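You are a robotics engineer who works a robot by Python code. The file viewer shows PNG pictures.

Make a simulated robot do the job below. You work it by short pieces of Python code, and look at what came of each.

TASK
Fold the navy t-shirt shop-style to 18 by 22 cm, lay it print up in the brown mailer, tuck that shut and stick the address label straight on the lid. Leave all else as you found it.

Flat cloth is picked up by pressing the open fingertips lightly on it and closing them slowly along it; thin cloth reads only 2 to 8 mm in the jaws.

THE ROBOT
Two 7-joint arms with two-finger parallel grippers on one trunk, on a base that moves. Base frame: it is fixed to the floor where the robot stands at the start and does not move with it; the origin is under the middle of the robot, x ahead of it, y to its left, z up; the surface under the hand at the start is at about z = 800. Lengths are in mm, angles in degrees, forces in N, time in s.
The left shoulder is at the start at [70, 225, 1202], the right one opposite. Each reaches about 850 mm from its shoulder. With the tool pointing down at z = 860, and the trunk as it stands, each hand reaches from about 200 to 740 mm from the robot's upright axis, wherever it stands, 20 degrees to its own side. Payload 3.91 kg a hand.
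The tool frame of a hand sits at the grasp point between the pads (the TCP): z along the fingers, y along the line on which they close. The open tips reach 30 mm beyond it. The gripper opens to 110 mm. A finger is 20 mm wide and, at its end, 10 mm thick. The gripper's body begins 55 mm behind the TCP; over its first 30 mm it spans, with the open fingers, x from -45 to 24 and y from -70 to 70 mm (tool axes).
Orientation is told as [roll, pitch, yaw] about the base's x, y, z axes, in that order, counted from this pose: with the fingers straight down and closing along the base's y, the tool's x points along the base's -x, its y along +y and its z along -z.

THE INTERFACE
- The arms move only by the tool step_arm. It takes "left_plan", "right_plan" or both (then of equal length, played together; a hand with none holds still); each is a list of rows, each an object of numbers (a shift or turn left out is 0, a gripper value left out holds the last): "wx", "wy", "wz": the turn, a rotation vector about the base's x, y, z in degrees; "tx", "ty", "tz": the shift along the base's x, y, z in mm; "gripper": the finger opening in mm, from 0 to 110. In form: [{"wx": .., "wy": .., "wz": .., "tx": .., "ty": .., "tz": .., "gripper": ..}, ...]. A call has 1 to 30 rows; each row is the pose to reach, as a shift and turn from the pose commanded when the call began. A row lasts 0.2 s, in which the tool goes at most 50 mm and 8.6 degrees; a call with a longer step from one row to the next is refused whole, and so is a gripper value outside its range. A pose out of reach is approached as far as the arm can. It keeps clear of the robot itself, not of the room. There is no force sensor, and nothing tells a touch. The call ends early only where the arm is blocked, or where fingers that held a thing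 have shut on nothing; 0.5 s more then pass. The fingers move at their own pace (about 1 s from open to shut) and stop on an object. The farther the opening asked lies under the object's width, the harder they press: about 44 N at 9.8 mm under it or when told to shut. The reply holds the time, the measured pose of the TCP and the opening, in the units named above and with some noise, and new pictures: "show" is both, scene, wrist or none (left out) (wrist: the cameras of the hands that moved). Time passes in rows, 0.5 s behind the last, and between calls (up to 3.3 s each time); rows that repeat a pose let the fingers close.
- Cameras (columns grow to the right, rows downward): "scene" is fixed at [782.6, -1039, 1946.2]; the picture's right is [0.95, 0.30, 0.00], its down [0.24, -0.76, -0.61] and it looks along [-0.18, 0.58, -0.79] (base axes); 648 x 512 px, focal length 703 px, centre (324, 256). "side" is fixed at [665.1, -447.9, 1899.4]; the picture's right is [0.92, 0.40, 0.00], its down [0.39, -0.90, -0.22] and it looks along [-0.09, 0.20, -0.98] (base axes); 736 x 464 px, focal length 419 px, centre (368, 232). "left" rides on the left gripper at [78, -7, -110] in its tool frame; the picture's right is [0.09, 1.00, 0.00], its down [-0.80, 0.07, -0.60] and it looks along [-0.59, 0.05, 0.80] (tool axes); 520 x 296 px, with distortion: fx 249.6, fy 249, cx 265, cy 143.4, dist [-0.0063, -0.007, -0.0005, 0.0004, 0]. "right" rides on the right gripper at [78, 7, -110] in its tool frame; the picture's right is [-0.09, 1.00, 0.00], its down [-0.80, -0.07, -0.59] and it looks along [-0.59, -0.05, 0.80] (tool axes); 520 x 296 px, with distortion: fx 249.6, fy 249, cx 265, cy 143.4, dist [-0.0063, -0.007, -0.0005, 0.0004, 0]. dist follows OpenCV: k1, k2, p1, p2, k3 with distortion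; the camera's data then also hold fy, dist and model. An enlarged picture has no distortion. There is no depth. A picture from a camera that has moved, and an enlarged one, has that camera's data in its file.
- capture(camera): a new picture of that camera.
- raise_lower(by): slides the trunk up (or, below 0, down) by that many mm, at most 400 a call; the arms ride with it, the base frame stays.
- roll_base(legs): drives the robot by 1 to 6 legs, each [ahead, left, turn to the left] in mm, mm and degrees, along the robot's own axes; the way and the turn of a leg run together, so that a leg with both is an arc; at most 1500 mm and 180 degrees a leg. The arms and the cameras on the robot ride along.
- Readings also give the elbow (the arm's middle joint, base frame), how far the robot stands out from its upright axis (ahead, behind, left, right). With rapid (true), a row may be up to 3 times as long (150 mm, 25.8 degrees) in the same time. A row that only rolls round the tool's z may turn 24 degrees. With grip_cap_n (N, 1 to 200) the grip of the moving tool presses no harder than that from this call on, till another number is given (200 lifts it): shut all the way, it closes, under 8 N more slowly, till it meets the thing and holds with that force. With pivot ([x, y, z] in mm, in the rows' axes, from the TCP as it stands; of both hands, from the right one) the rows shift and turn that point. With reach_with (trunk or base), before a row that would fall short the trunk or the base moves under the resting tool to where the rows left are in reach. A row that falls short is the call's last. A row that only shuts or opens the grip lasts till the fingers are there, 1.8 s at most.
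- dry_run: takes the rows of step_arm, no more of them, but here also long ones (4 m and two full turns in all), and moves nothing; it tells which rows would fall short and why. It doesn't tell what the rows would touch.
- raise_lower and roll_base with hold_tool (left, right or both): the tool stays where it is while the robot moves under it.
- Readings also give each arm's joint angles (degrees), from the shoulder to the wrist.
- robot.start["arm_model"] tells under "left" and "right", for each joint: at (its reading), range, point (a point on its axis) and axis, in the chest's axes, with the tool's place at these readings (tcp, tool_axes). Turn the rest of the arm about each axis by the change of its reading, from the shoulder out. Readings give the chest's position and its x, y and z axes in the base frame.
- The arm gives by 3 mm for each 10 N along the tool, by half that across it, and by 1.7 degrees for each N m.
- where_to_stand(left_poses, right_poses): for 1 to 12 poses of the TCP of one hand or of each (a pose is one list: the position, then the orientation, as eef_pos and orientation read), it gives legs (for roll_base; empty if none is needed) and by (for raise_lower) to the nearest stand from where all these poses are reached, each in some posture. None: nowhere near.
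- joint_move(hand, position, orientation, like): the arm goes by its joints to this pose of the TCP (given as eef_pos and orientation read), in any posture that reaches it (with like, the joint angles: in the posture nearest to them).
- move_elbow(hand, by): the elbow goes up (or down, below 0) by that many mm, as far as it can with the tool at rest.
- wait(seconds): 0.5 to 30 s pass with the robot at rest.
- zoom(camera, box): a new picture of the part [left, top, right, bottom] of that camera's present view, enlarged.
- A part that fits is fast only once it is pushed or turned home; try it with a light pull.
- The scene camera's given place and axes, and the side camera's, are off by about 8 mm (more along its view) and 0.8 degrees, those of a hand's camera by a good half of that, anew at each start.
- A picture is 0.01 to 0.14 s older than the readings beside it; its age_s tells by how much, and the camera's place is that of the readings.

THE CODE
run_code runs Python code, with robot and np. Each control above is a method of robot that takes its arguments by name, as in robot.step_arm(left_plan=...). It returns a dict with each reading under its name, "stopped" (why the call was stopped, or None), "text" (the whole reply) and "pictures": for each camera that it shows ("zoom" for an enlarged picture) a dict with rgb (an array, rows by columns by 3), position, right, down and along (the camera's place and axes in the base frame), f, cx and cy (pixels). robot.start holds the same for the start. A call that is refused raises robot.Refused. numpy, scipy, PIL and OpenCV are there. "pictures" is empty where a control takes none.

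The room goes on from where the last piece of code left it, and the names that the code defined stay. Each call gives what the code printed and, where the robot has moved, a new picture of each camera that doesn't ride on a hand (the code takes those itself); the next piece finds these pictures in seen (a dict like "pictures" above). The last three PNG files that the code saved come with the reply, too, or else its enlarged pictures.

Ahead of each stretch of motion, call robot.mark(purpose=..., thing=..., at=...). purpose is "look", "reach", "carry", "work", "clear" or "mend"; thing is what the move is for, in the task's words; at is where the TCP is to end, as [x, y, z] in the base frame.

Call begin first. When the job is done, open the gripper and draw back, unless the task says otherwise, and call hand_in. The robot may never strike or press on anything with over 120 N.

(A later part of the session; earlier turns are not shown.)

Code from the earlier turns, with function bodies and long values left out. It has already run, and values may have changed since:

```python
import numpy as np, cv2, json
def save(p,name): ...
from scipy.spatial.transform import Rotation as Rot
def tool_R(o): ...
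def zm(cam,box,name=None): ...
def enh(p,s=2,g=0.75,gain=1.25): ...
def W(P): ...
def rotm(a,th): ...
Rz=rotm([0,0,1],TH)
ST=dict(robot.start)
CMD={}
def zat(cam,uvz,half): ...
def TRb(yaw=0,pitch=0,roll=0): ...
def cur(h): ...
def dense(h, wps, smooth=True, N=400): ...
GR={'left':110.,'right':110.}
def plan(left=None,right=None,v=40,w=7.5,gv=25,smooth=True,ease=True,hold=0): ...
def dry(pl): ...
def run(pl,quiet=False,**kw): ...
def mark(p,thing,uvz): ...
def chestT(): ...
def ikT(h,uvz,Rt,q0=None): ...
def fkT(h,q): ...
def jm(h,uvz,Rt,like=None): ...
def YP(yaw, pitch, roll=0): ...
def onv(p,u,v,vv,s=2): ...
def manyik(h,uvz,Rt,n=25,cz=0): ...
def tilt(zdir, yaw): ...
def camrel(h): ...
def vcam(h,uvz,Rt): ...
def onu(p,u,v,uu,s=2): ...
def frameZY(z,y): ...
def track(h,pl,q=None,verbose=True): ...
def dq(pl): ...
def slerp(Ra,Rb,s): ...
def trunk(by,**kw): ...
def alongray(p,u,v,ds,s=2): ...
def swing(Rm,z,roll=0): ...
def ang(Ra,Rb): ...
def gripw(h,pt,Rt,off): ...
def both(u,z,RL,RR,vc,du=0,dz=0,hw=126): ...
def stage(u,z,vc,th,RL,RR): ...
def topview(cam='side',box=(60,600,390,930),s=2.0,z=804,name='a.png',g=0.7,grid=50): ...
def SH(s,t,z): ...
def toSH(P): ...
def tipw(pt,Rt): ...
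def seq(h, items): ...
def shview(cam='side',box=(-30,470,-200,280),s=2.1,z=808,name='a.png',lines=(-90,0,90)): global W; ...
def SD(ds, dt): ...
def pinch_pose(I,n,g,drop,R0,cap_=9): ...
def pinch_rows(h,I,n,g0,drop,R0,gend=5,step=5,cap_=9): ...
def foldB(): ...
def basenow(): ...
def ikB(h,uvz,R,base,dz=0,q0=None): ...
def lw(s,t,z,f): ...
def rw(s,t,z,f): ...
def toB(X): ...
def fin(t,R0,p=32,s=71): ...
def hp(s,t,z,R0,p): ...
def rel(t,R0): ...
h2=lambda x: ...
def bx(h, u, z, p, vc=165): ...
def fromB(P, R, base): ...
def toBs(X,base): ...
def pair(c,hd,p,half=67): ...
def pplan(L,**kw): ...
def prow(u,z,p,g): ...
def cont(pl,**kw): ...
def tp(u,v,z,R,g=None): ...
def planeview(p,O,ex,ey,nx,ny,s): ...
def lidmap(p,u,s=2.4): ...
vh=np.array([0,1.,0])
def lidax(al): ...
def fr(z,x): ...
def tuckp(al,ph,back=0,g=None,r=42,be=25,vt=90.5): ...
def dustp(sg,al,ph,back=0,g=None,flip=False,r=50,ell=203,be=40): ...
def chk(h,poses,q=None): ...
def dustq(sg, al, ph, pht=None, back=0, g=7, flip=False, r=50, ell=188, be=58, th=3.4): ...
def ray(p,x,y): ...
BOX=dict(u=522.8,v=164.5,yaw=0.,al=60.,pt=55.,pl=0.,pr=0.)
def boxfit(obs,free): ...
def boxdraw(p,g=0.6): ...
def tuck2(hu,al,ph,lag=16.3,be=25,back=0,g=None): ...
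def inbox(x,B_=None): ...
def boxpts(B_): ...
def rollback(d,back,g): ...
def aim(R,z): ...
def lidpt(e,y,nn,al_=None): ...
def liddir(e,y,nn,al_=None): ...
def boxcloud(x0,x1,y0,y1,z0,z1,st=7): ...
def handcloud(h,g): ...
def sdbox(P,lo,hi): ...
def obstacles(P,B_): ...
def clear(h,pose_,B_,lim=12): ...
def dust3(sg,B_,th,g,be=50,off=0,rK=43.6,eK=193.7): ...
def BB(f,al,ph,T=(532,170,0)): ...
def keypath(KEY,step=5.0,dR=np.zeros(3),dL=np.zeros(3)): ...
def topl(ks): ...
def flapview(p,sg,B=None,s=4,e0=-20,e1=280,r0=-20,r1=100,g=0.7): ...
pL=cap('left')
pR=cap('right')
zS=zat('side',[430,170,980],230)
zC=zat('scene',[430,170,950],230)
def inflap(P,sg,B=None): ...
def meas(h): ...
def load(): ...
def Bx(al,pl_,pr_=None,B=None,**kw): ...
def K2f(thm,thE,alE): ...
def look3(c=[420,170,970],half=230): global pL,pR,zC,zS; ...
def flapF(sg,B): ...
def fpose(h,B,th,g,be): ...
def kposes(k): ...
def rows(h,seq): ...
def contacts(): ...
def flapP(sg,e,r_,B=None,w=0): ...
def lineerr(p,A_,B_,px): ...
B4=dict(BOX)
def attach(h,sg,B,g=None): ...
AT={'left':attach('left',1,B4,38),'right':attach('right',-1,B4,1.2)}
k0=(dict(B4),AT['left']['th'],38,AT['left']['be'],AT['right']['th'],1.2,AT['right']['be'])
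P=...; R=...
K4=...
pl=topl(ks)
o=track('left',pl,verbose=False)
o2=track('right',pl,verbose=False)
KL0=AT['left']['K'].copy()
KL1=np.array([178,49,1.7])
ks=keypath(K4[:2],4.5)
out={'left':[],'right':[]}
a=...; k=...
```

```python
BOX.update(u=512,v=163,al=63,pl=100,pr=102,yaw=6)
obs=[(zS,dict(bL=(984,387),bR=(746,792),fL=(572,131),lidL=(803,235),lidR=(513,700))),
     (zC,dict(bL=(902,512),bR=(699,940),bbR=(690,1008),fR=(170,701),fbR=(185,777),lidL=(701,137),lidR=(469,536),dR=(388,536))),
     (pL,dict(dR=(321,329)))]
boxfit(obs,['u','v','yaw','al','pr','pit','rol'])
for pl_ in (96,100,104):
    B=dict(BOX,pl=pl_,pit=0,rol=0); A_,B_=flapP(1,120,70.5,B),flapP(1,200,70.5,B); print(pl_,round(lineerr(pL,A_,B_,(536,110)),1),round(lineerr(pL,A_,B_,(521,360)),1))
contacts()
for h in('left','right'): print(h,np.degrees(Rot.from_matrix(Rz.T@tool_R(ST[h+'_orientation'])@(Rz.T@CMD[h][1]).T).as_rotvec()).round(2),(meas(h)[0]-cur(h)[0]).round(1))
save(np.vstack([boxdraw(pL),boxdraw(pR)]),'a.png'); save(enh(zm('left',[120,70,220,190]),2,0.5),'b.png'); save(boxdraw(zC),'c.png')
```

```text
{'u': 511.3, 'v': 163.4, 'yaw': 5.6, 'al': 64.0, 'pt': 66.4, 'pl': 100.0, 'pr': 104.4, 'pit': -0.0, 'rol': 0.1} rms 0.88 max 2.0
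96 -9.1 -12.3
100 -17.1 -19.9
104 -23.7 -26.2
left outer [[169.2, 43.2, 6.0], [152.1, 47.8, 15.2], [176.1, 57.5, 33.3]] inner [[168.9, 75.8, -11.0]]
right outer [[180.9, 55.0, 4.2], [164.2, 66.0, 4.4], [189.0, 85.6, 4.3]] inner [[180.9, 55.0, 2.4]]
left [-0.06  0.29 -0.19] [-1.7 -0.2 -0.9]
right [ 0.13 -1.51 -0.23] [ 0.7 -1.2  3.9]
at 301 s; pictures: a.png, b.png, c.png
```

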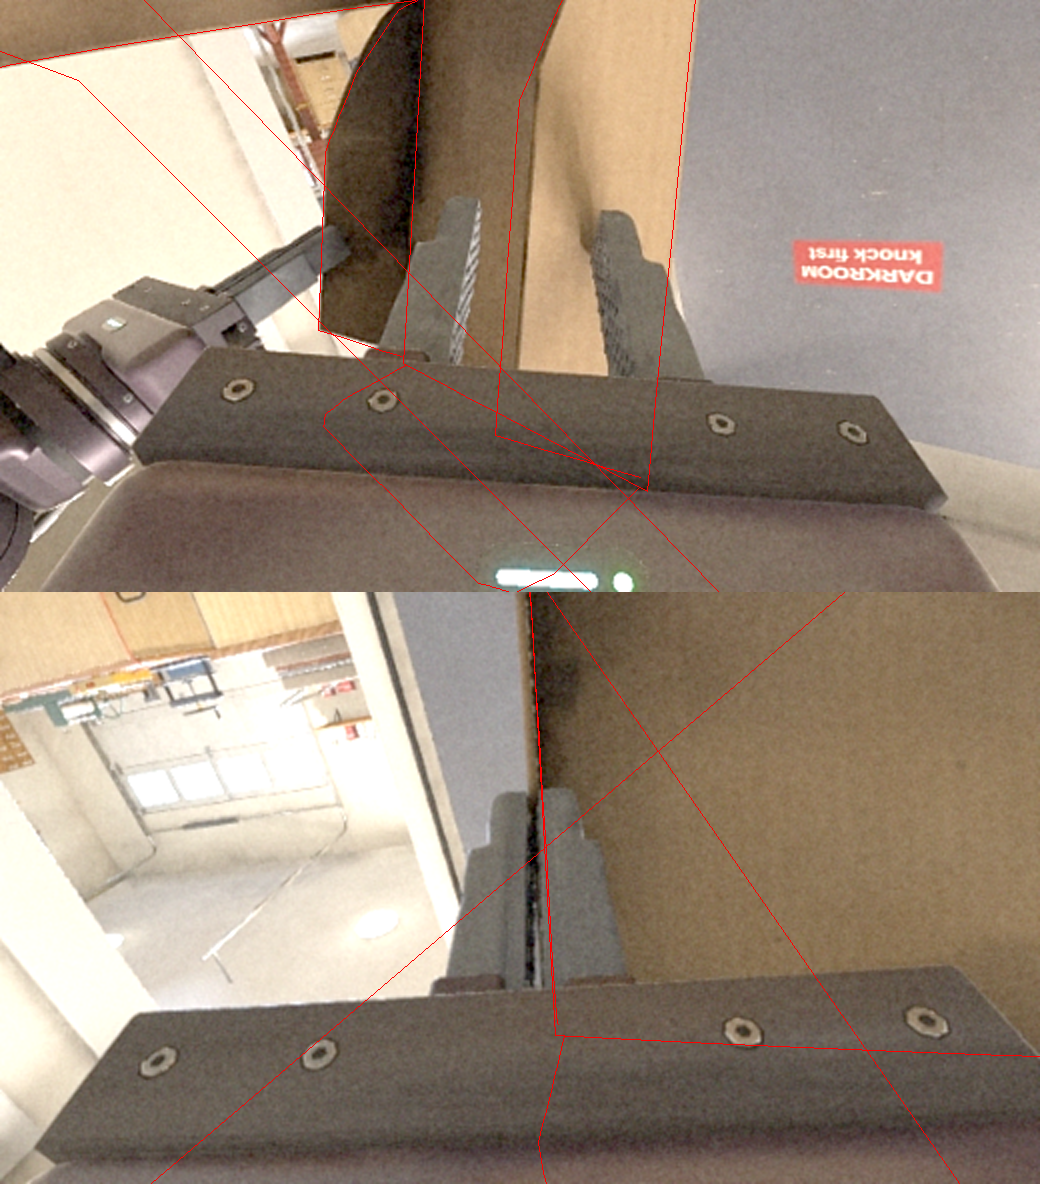

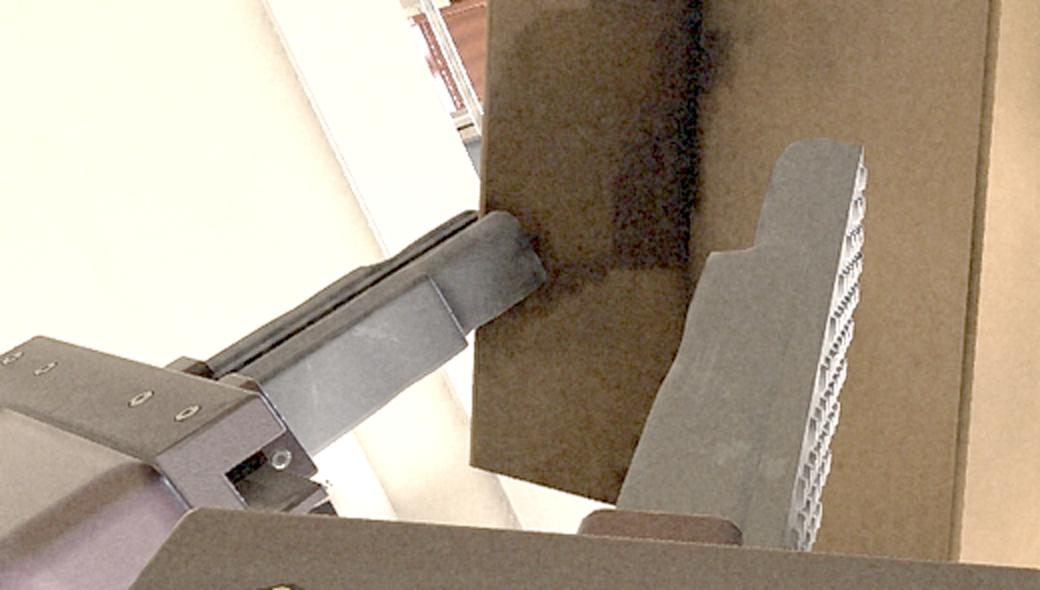

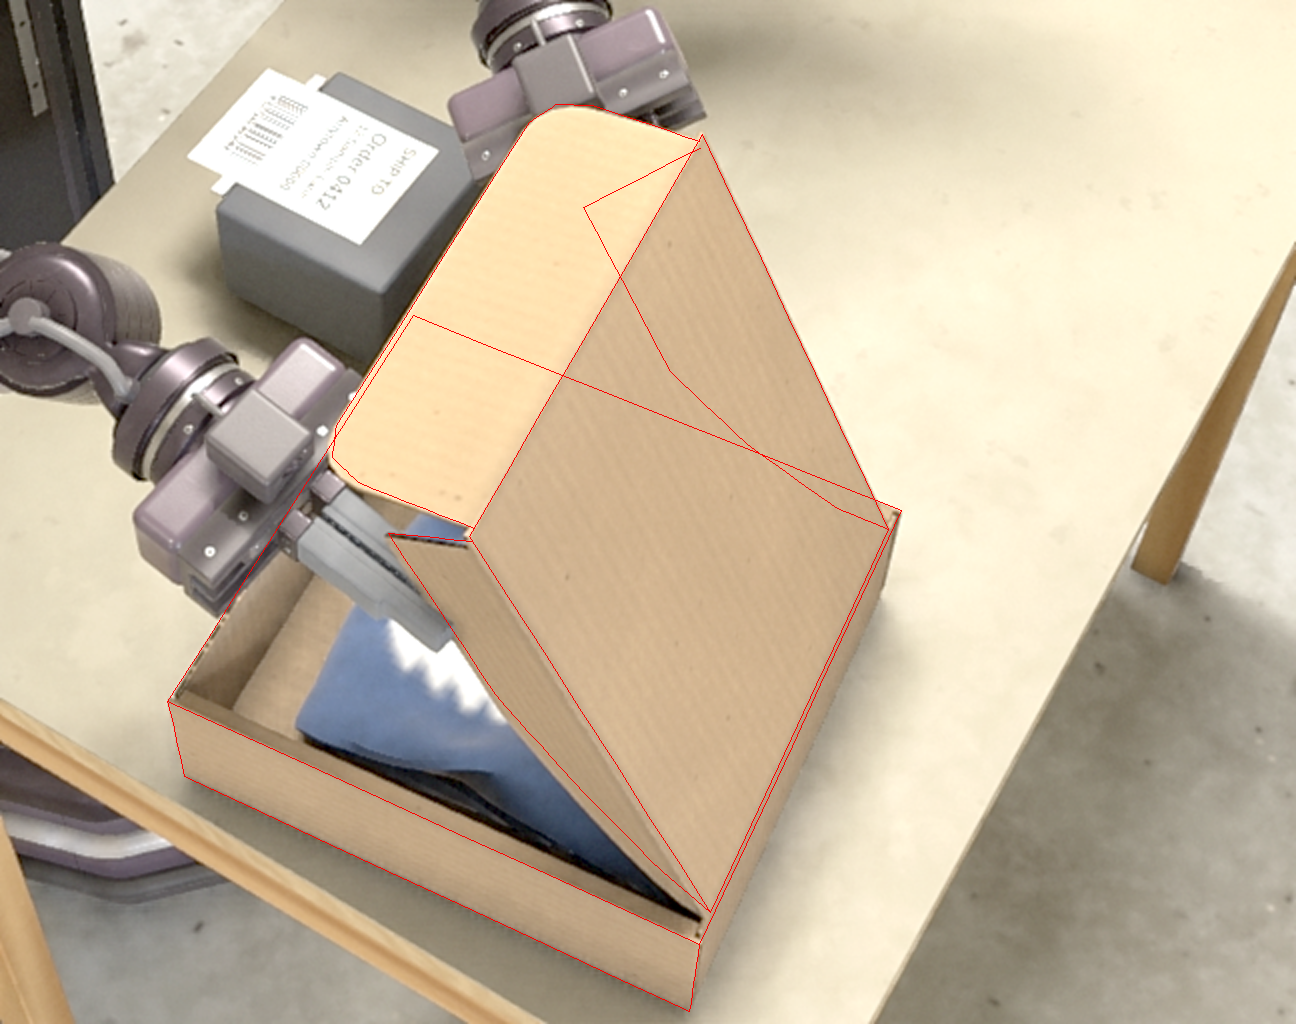

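```python
BOX.update(pit=0,rol=0,pl=93); B5=dict(BOX)
def attach(h,sg,B,g=None,m=True):
    P,R=meas(h) if m else cur(h); g=ST[h+'_grip_width'] if g is None else g; s=sg*np.sign(R[:,1]@vh); O,A=flapF(sg,B)
    K=P+s*g/2*R[:,1]+30*R[:,2]-10*R[:,0]
    Rl=rotm([0,0,1],-B['yaw'])@R; l,n=lidax(B['al']); y=s*Rl[:,1]
    th=np.degrees(np.arctan2(y@(sg*vh),-y@n)); be=np.degrees(np.arccos(-Rl[:,2]@l))
    return dict(K=A.T@(K-O),s=s,th=th,be=be)
AT={'left':attach('left',1,B5,38),'right':attach('right',-1,B5,1.2)}; print(AT)
k0=(dict(B5),AT['left']['th'],38,AT['left']['be'],AT['right']['th'],1.2,AT['right']['be'])
K5=[k0,(Bx(57,99,101,B5,u=516,v=165,yaw=5),34,38,56,101,1.2,49),(Bx(48,99,99,B5,u=522,v=166,yaw=4),28,38,52,99,1.2,42),(Bx(38,98,98,B5,u=527,v=166,yaw=3.5),20,38,48,98,1.2,33)]
ks=keypath(K5,4.5); pl=topl(ks); print(dq(pl)); o=track('left',pl,verbose=False); o2=track('right',pl,verbose=False)
for k,(q,e),(q2,e2) in zip(ks,o,o2): a,b=kposes(k); print(round(k[0]['al']),a[0].round(),b[0].round(),round(e),round(e2),clear('left',a,k[0],25),'|',clear('right',b,k[0],25))
print(q.round(),q2.round())
```

```text
{'left': {'K': array([169.24,  43.07,   1.03]), 's': np.float64(1.0), 'th': np.float64(37.576895742957525), 'be': np.float64(59.05131106090702)}, 'right': {'K': array([180.9 ,  55.04,   3.85]), 's': np.float64(-1.0), 'th': np.float64(104.0006142101096), 'be': np.float64(56.674549240792764)}}
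13: every row is in reach
62 [ 352.  270. 1003.] [ 359.   56. 1012.] 0 0 fing-pl:-1 | fing-pr:-1
60 [350. 269. 999.] [ 356.   55. 1008.] 0 0 fing-pl:-1 | fing-pr:-1
59 [348. 269. 995.] [ 353.   54. 1003.] 0 0 fing-pl:-1 | fing-pr:-1
57 [346. 269. 990.] [350.  53. 999.] 0 0 fing-pl:-1 | fing-pr:-1
55 [344. 270. 985.] [346.  53. 993.] 0 0 fing-pl:-1 | fing-pr:-1
52 [342. 272. 979.] [343.  53. 987.] 0 0 fing-pl:-1 | fing-pr:-1
50 [340. 273. 973.] [340.  53. 980.] 0 0 fing-pl:-1 | fing-pr:-1
48 [339. 275. 967.] [337.  53. 974.] 0 0 fing-pl:-1 | fing-pr:-1
46 [337. 276. 962.] [334.  53. 968.] 0 0 fing-pl:-1 | fing-pr:-1 body-tuck:24
44 [336. 277. 956.] [332.  53. 962.] 0 0 fing-pl:-1 | fing-pr:-1 body-tuck:21
42 [335. 278. 950.] [330.  52. 956.] 0 0 fing-pl:-1 | fing-pr:-1 body-tuck:18
40 [334. 279. 945.] [328.  52. 950.] 0 0 fing-pl:-1 | fing-pr:-1 body-tuck:15
38 [333. 280. 939.] [327.  52. 943.] 0 0 fing-wall:24 fing-pl:-1 body-disp:24 body-wall:24 | fing-pr:-1 body-tuck:12
[  88.   34. -142.  124.   62.  -50.   11.] [ 43.  70. -93. 123.  49. -25.  58.]
at 301 s; pictures: scene, side
```

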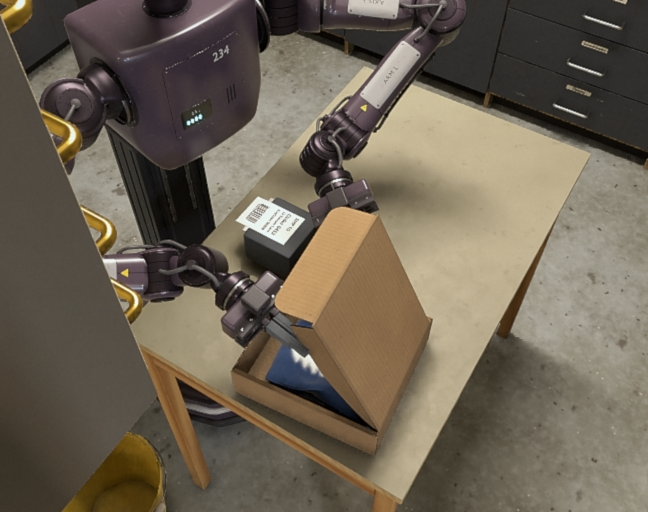

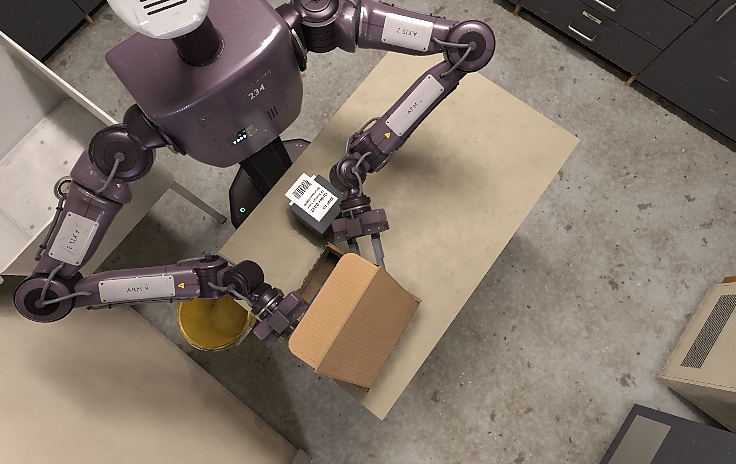

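```python
for be in (36,40,44): B=K5[-1][0]; print(be,clear('right',fpose('right',B,98,1.2,be),B,30))
K5=[k0,(Bx(57,100,101,B5,u=516,v=165,yaw=5),34,38,56,101,1.2,52),(Bx(49,100,99,B5,u=522,v=166,yaw=4),28,38,52,99,1.2,47)]
ks=keypath(K5,4.5); pl=topl(ks); print(dq(pl))
mark('work','lid of the mailer',kposes(ks[-1])[1][0]); run(pl); BOX.update(ks[-1][0]); look3([400,165,950])
save(np.vstack([boxdraw(pL),boxdraw(pR)]),'a.png')
```

```text
36 fing-pr:-1 body-tuck:18
40 fing-pr:-1 body-tuck:24 cam-table:27 cam-wall:29
44 fing-pr:-1 body-wall:24 cam-table:17 cam-wall:21
8: every row is in reach
!! right off by [-0.2 -0.4  5.7] 2.2
left uvz [339.  274.  969.4] rpy [  68.9  -51.6 -115.2] grip 36.8 q [  79.   44. -125.  128.   48.  -48.   20.]
right uvz [339.1  52.9 980. ] rpy [ 88.6 -84.1 -91.7] grip 1.8 q [ 44.  68. -92. 124.  54. -27.  54.]
t 302.9 stopped None base [-129.2  375.5] -14.1 chest z 1183.6
at 303 s; pictures: scene, side, b.png, c.png, a.png
```

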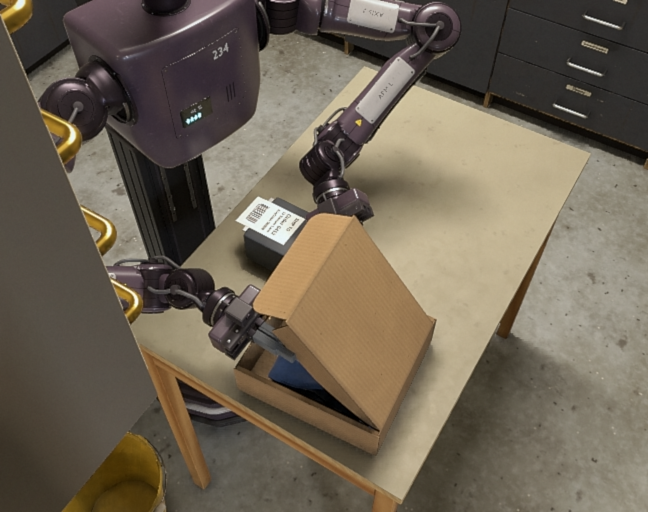

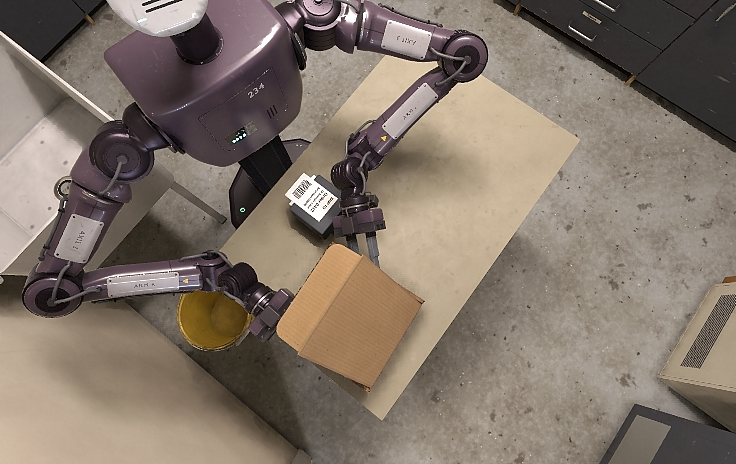

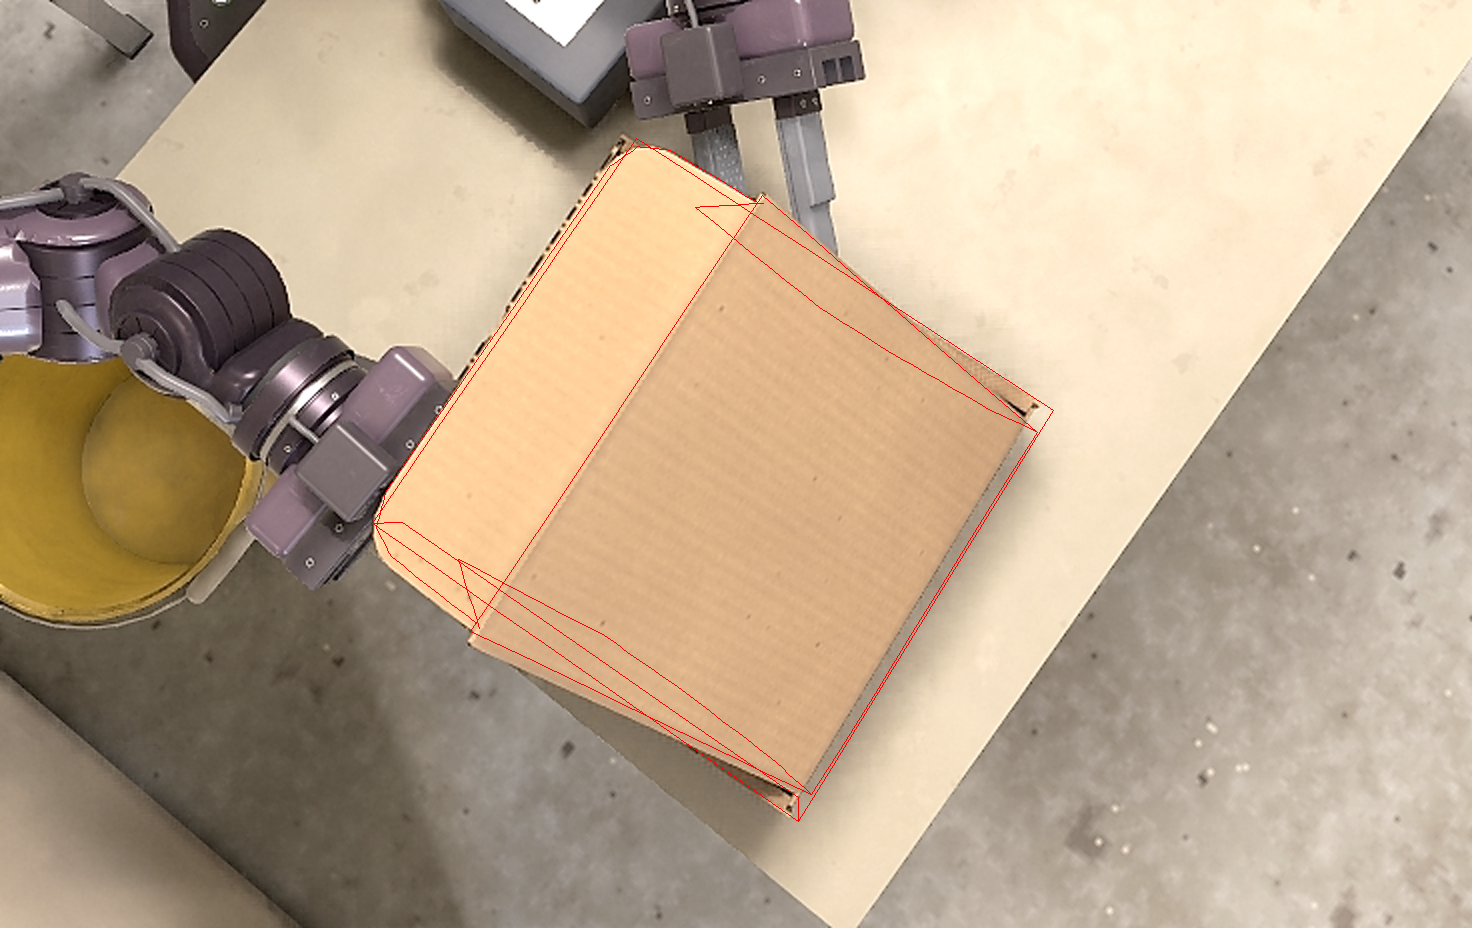

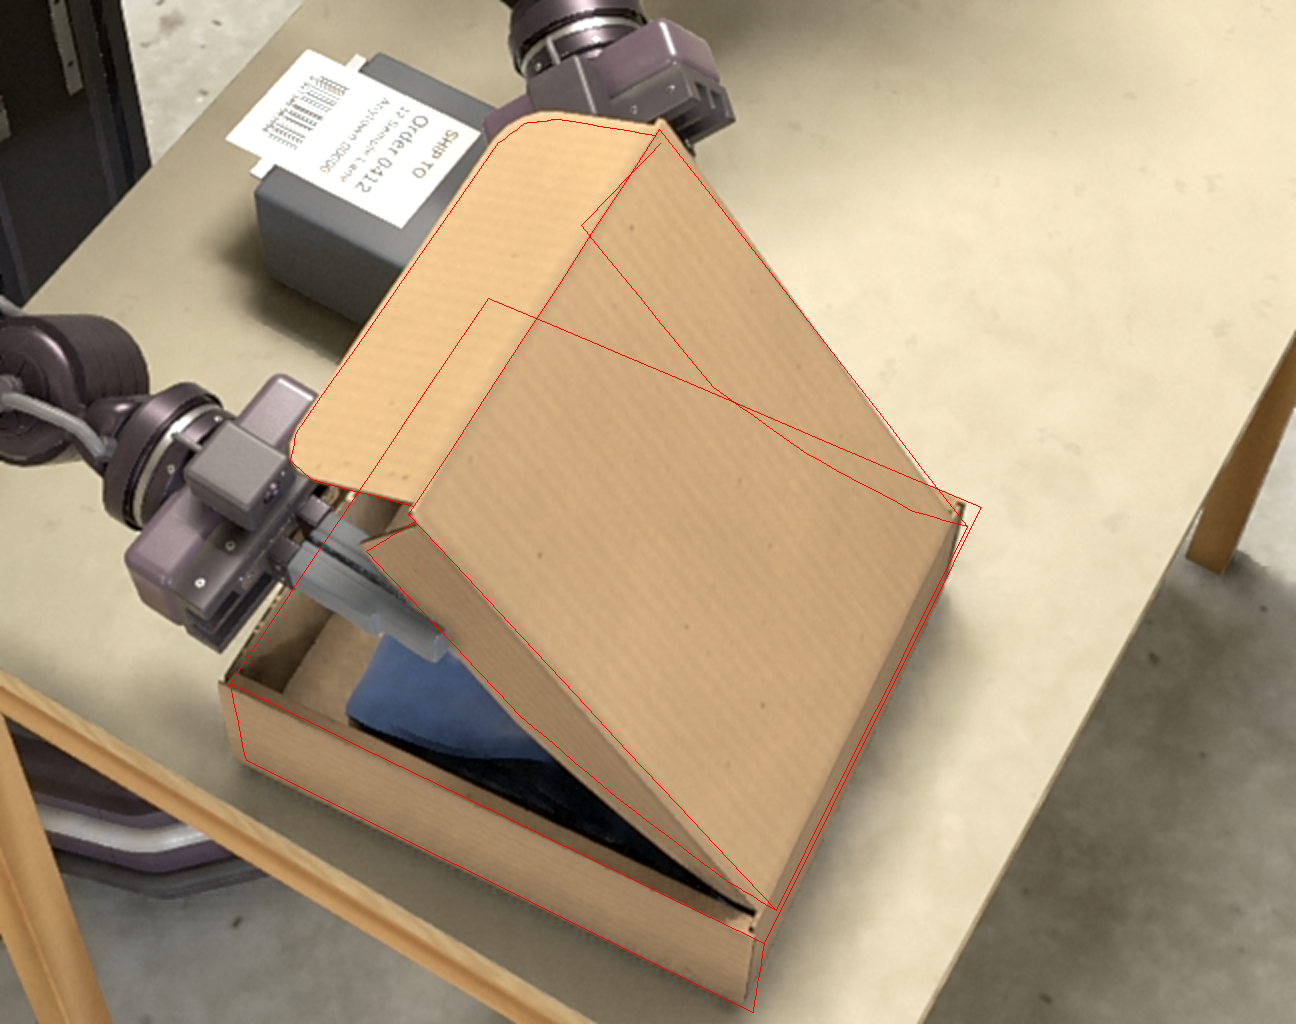

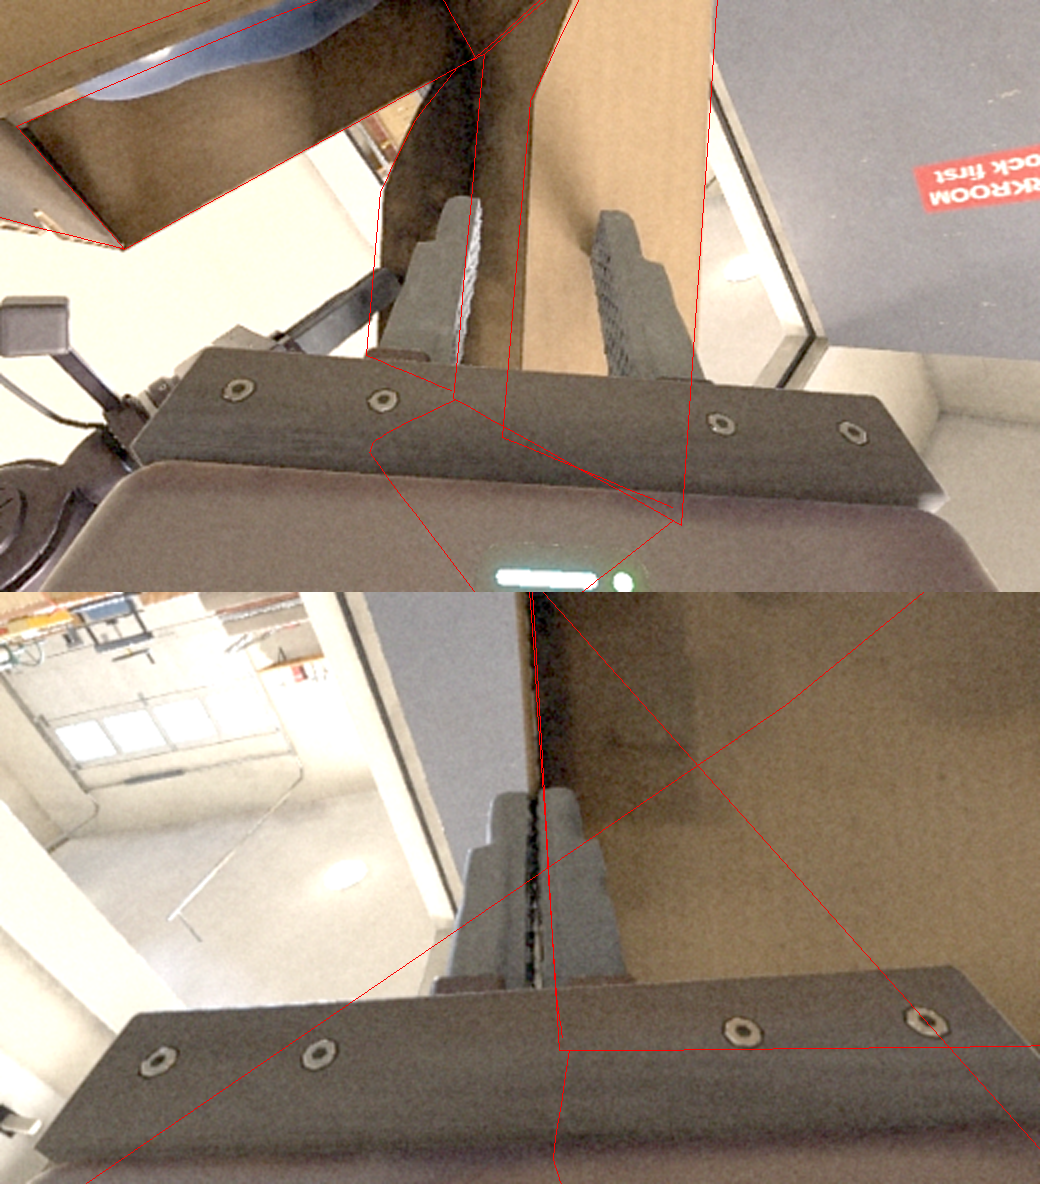

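```python
obs=[(zS,dict(bL=(1038,404),bR=(790,815),fL=(623,134),lidL=(763,194),lidR=(469,644))),
     (zC,dict(bL=(966,502),bR=(755,937),bbR=(745,1003),fR=(219,681),lidL=(660,120),lidR=(410,513),dR=(361,545))),
     (pL,dict(fR=(124,249)))]
boxfit(obs,['u','v','yaw','al','pr','pit','rol'])
for pl_ in (88,92,96,100):
    B=dict(BOX,pl=pl_,pit=0,rol=0); A_,B_=flapP(1,120,70.5,B),flapP(1,200,70.5,B); print(pl_,round(lineerr(pL,A_,B_,(532,130)),1),round(lineerr(pL,A_,B_,(522,360)),1),inflap(meas('left')[0]+meas('left')[1]@[-10,19,30],1,B).round(1))
contacts()
for h in('left','right'): print(h,np.degrees(Rot.from_matrix(Rz.T@tool_R(ST[h+'_orientation'])@(Rz.T@CMD[h][1]).T).as_rotvec()).round(2),(meas(h)[0]-cur(h)[0]).round(1))
save(np.vstack([boxdraw(pL),boxdraw(pR)]),'a.png'); save(enh(zat('side',lidpt(40,115,10),55),1,0.8),'b.png'); save(enh(zat('scene',lidpt(40,-115,10),55),1,0.7),'c.png')
```

```text
{'u': 516.7, 'v': 165.9, 'yaw': 4.7, 'al': 51.4, 'pt': 66.4, 'pl': 100.0, 'pr': 98.8, 'pit': 0.3, 'rol': 0.1} rms 1.47 max 4.0
88 15.5 14.1 [163.7  46.2  -6.8]
92 7.3 5.9 [163.7  46.5  -3.6]
96 0.5 -0.9 [163.7  46.7  -0.3]
100 -4.9 -6.3 [163.7  46.6   2.9]
left outer [[163.7, 47.2, 2.8], [147.6, 50.2, 14.2], [173.4, 56.3, 31.4]] inner [[162.5, 82.3, -8.0]]
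right outer [[181.7, 55.9, 3.0], [166.0, 68.3, 2.9], [192.4, 85.6, 2.5]] inner [[181.6, 55.8, 1.2]]
left [ 0.09  0.05 -0.48] [-1.7 -0.  -0.7]
right [-0.11 -2.19 -0.49] [-0.2 -0.4  5.7]
at 303 s; pictures: a.png, b.png, c.png
```

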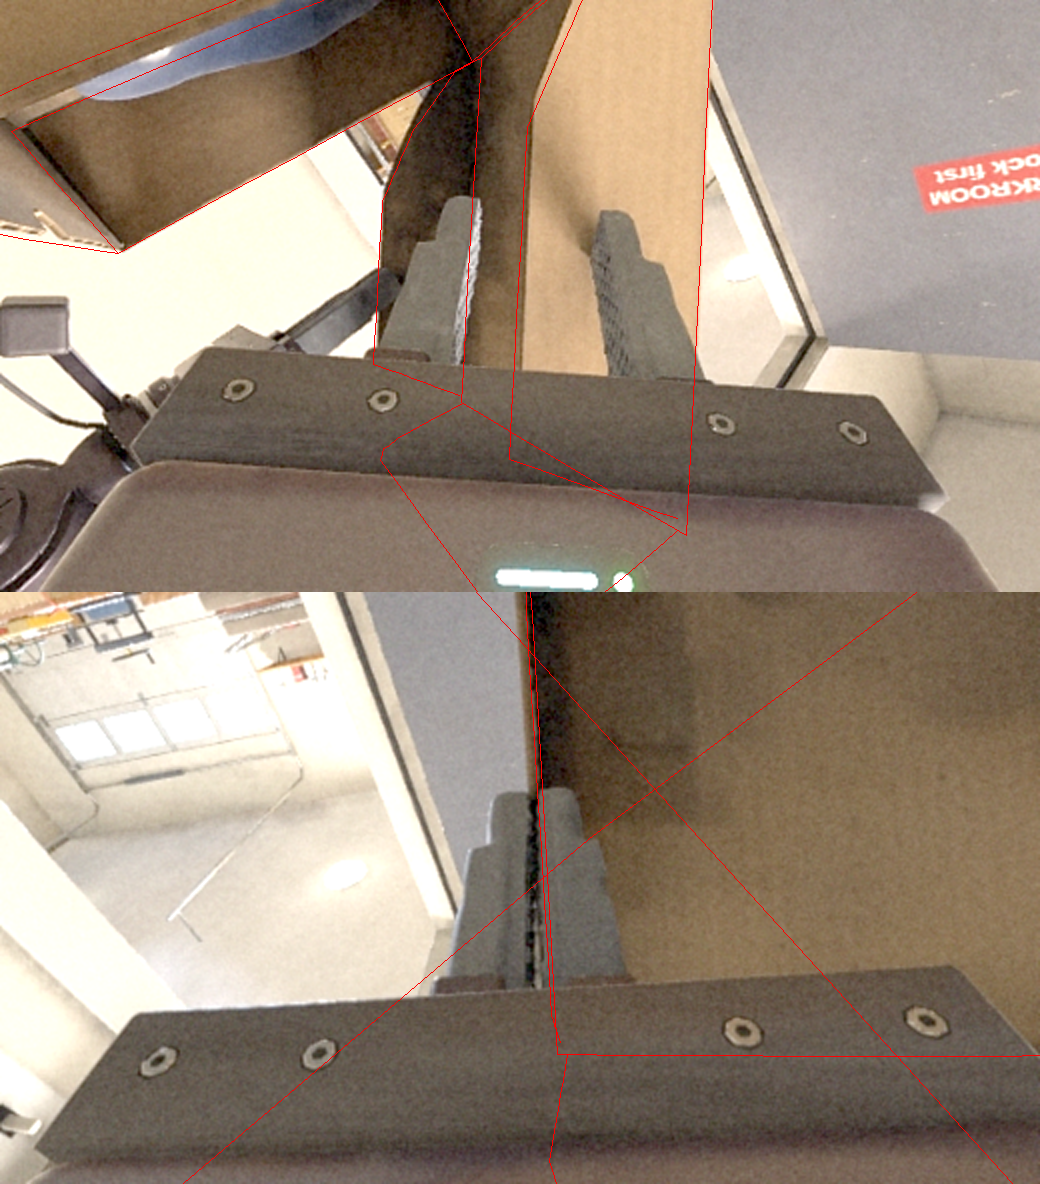

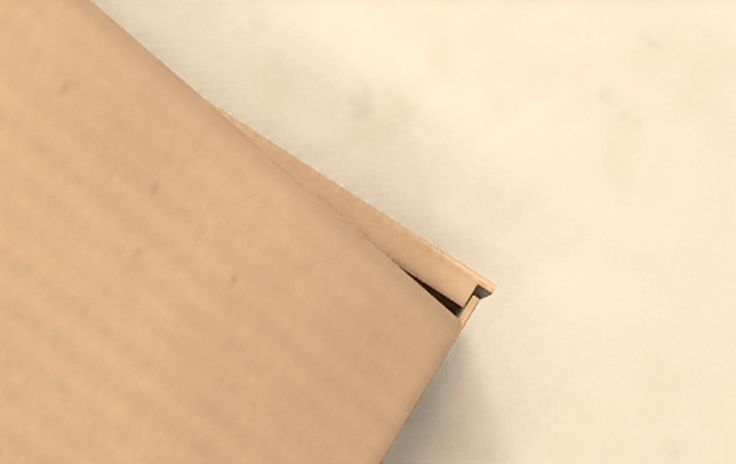

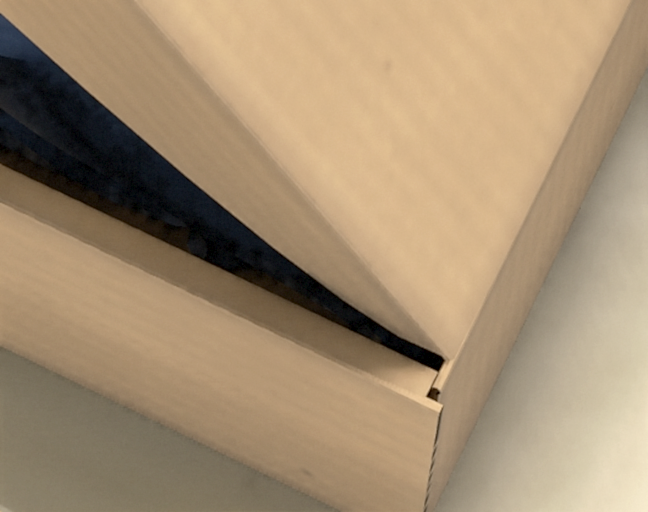

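```python
BOX.update(pit=0,rol=0,pl=97); B6=dict(BOX)
AT={'left':attach('left',1,B6,38),'right':attach('right',-1,B6,1.2)}; print(AT)
ER={h:(meas(h)[0]-cur(h)[0],meas(h)[1]@cur(h)[1].T) for h in AT}
k0=(dict(B6),AT['left']['th'],38,AT['left']['be'],AT['right']['th'],1.2,AT['right']['be'])
K6=[k0,(Bx(36,98,98,B6,u=526,v=166,yaw=4),17,38,47,98,1.2,38)]
ks=keypath(K6,4.5); out={'left':[],'right':[]}
for k in ks:
    ab=kposes(k); print(round(k[0]['al']),ab[0][0].round(),ab[1][0].round(),clear('left',ab[0],k[0],25),'|',clear('right',ab[1],k[0],25))
    for h,p in zip(('left','right'),ab): out[h].append((W(p[0]-ER[h][0]*0.9),Rz@ER[h][1].T@p[1],GR[h]))
print(dq(out)); track('left',out)
mark('work','lid of the mailer',ab[1][0]); run(out); BOX.update(ks[-1][0]); look3([400,165,930])
save(np.vstack([boxdraw(pL),boxdraw(pR)]),'a.png')
```

```text
{'left': {'K': array([163.7 ,  46.68,   0.49]), 's': np.float64(1.0), 'th': np.float64(27.043494143202675), 'be': np.float64(53.73612643672591)}, 'right': {'K': array([181.65,  55.87,   2.73]), 's': np.float64(-1.0), 'th': np.float64(99.76679340542846), 'be': np.float64(51.69725446250501)}}
49 [337. 275. 964.] [336.  53. 974.] fing-pl:-1 | fing-pr:-0 cam-wall:16
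47 [336. 275. 958.] [334.  52. 967.] fing-pl:-1 | fing-pr:-0 cam-wall:18
45 [335. 276. 952.] [331.  52. 961.] fing-pl:-1 | fing-pr:-0 cam-wall:21
43 [334. 276. 946.] [329.  52. 954.] fing-pl:-1 | fing-pr:-0 cam-wall:24
40 [333. 277. 940.] [327.  52. 947.] fing-pl:-1 | fing-pr:-0
38 [332. 278. 934.] [326.  52. 940.] fing-wall:19 fing-pl:-1 body-disp:22 body-wall:22 | fing-pr:-0 body-tuck:24
36 [332. 278. 927.] [324.  51. 933.] fing-wall:12 fing-pl:-1 body-disp:18 body-wall:17 | fing-pr:-0 body-wall:24 body-tuck:21 cam-table:21
7: every row is in reach
0 [  79.   44. -125.  127.   46.  -48.   22.] 0 [ 254.  715. 1130.]
1 [  79.   44. -126.  127.   47.  -47.   19.] 0 [ 255.  713. 1129.]
2 [  79.   43. -127.  126.   49.  -47.   15.] 0 [ 256.  709. 1127.]
3 [  78.   42. -128.  125.   51.  -47.   12.] 0 [ 258.  706. 1125.]
4 [  78.   41. -129.  124.   53.  -47.    9.] 0 [ 259.  701. 1121.]
5 [  77.   40. -130.  124.   55.  -47.    6.] 0 [ 260.  698. 1119.]
6 [  77.   39. -131.  123.   57.  -46.    2.] 0 [ 261.  693. 1115.]
!! right off by [1.  0.2 5.1] 2.3
left uvz [331.5 278.  927.7] rpy [  73.4  -36.4 -121.9] grip 36.8 q [  70.   43. -124.  124.   55.  -44.   -3.]
right uvz [325.5  52.1 933.4] rpy [ 106.   -83.5 -106.8] grip 1.6 q [ 39.  66. -94. 118.  59. -18.  54.]
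t 304.6 stopped None base [-129.2  375.6] -14.1 chest z 1181.7
at 305 s; pictures: scene, side, b.png, c.png, a.png
```

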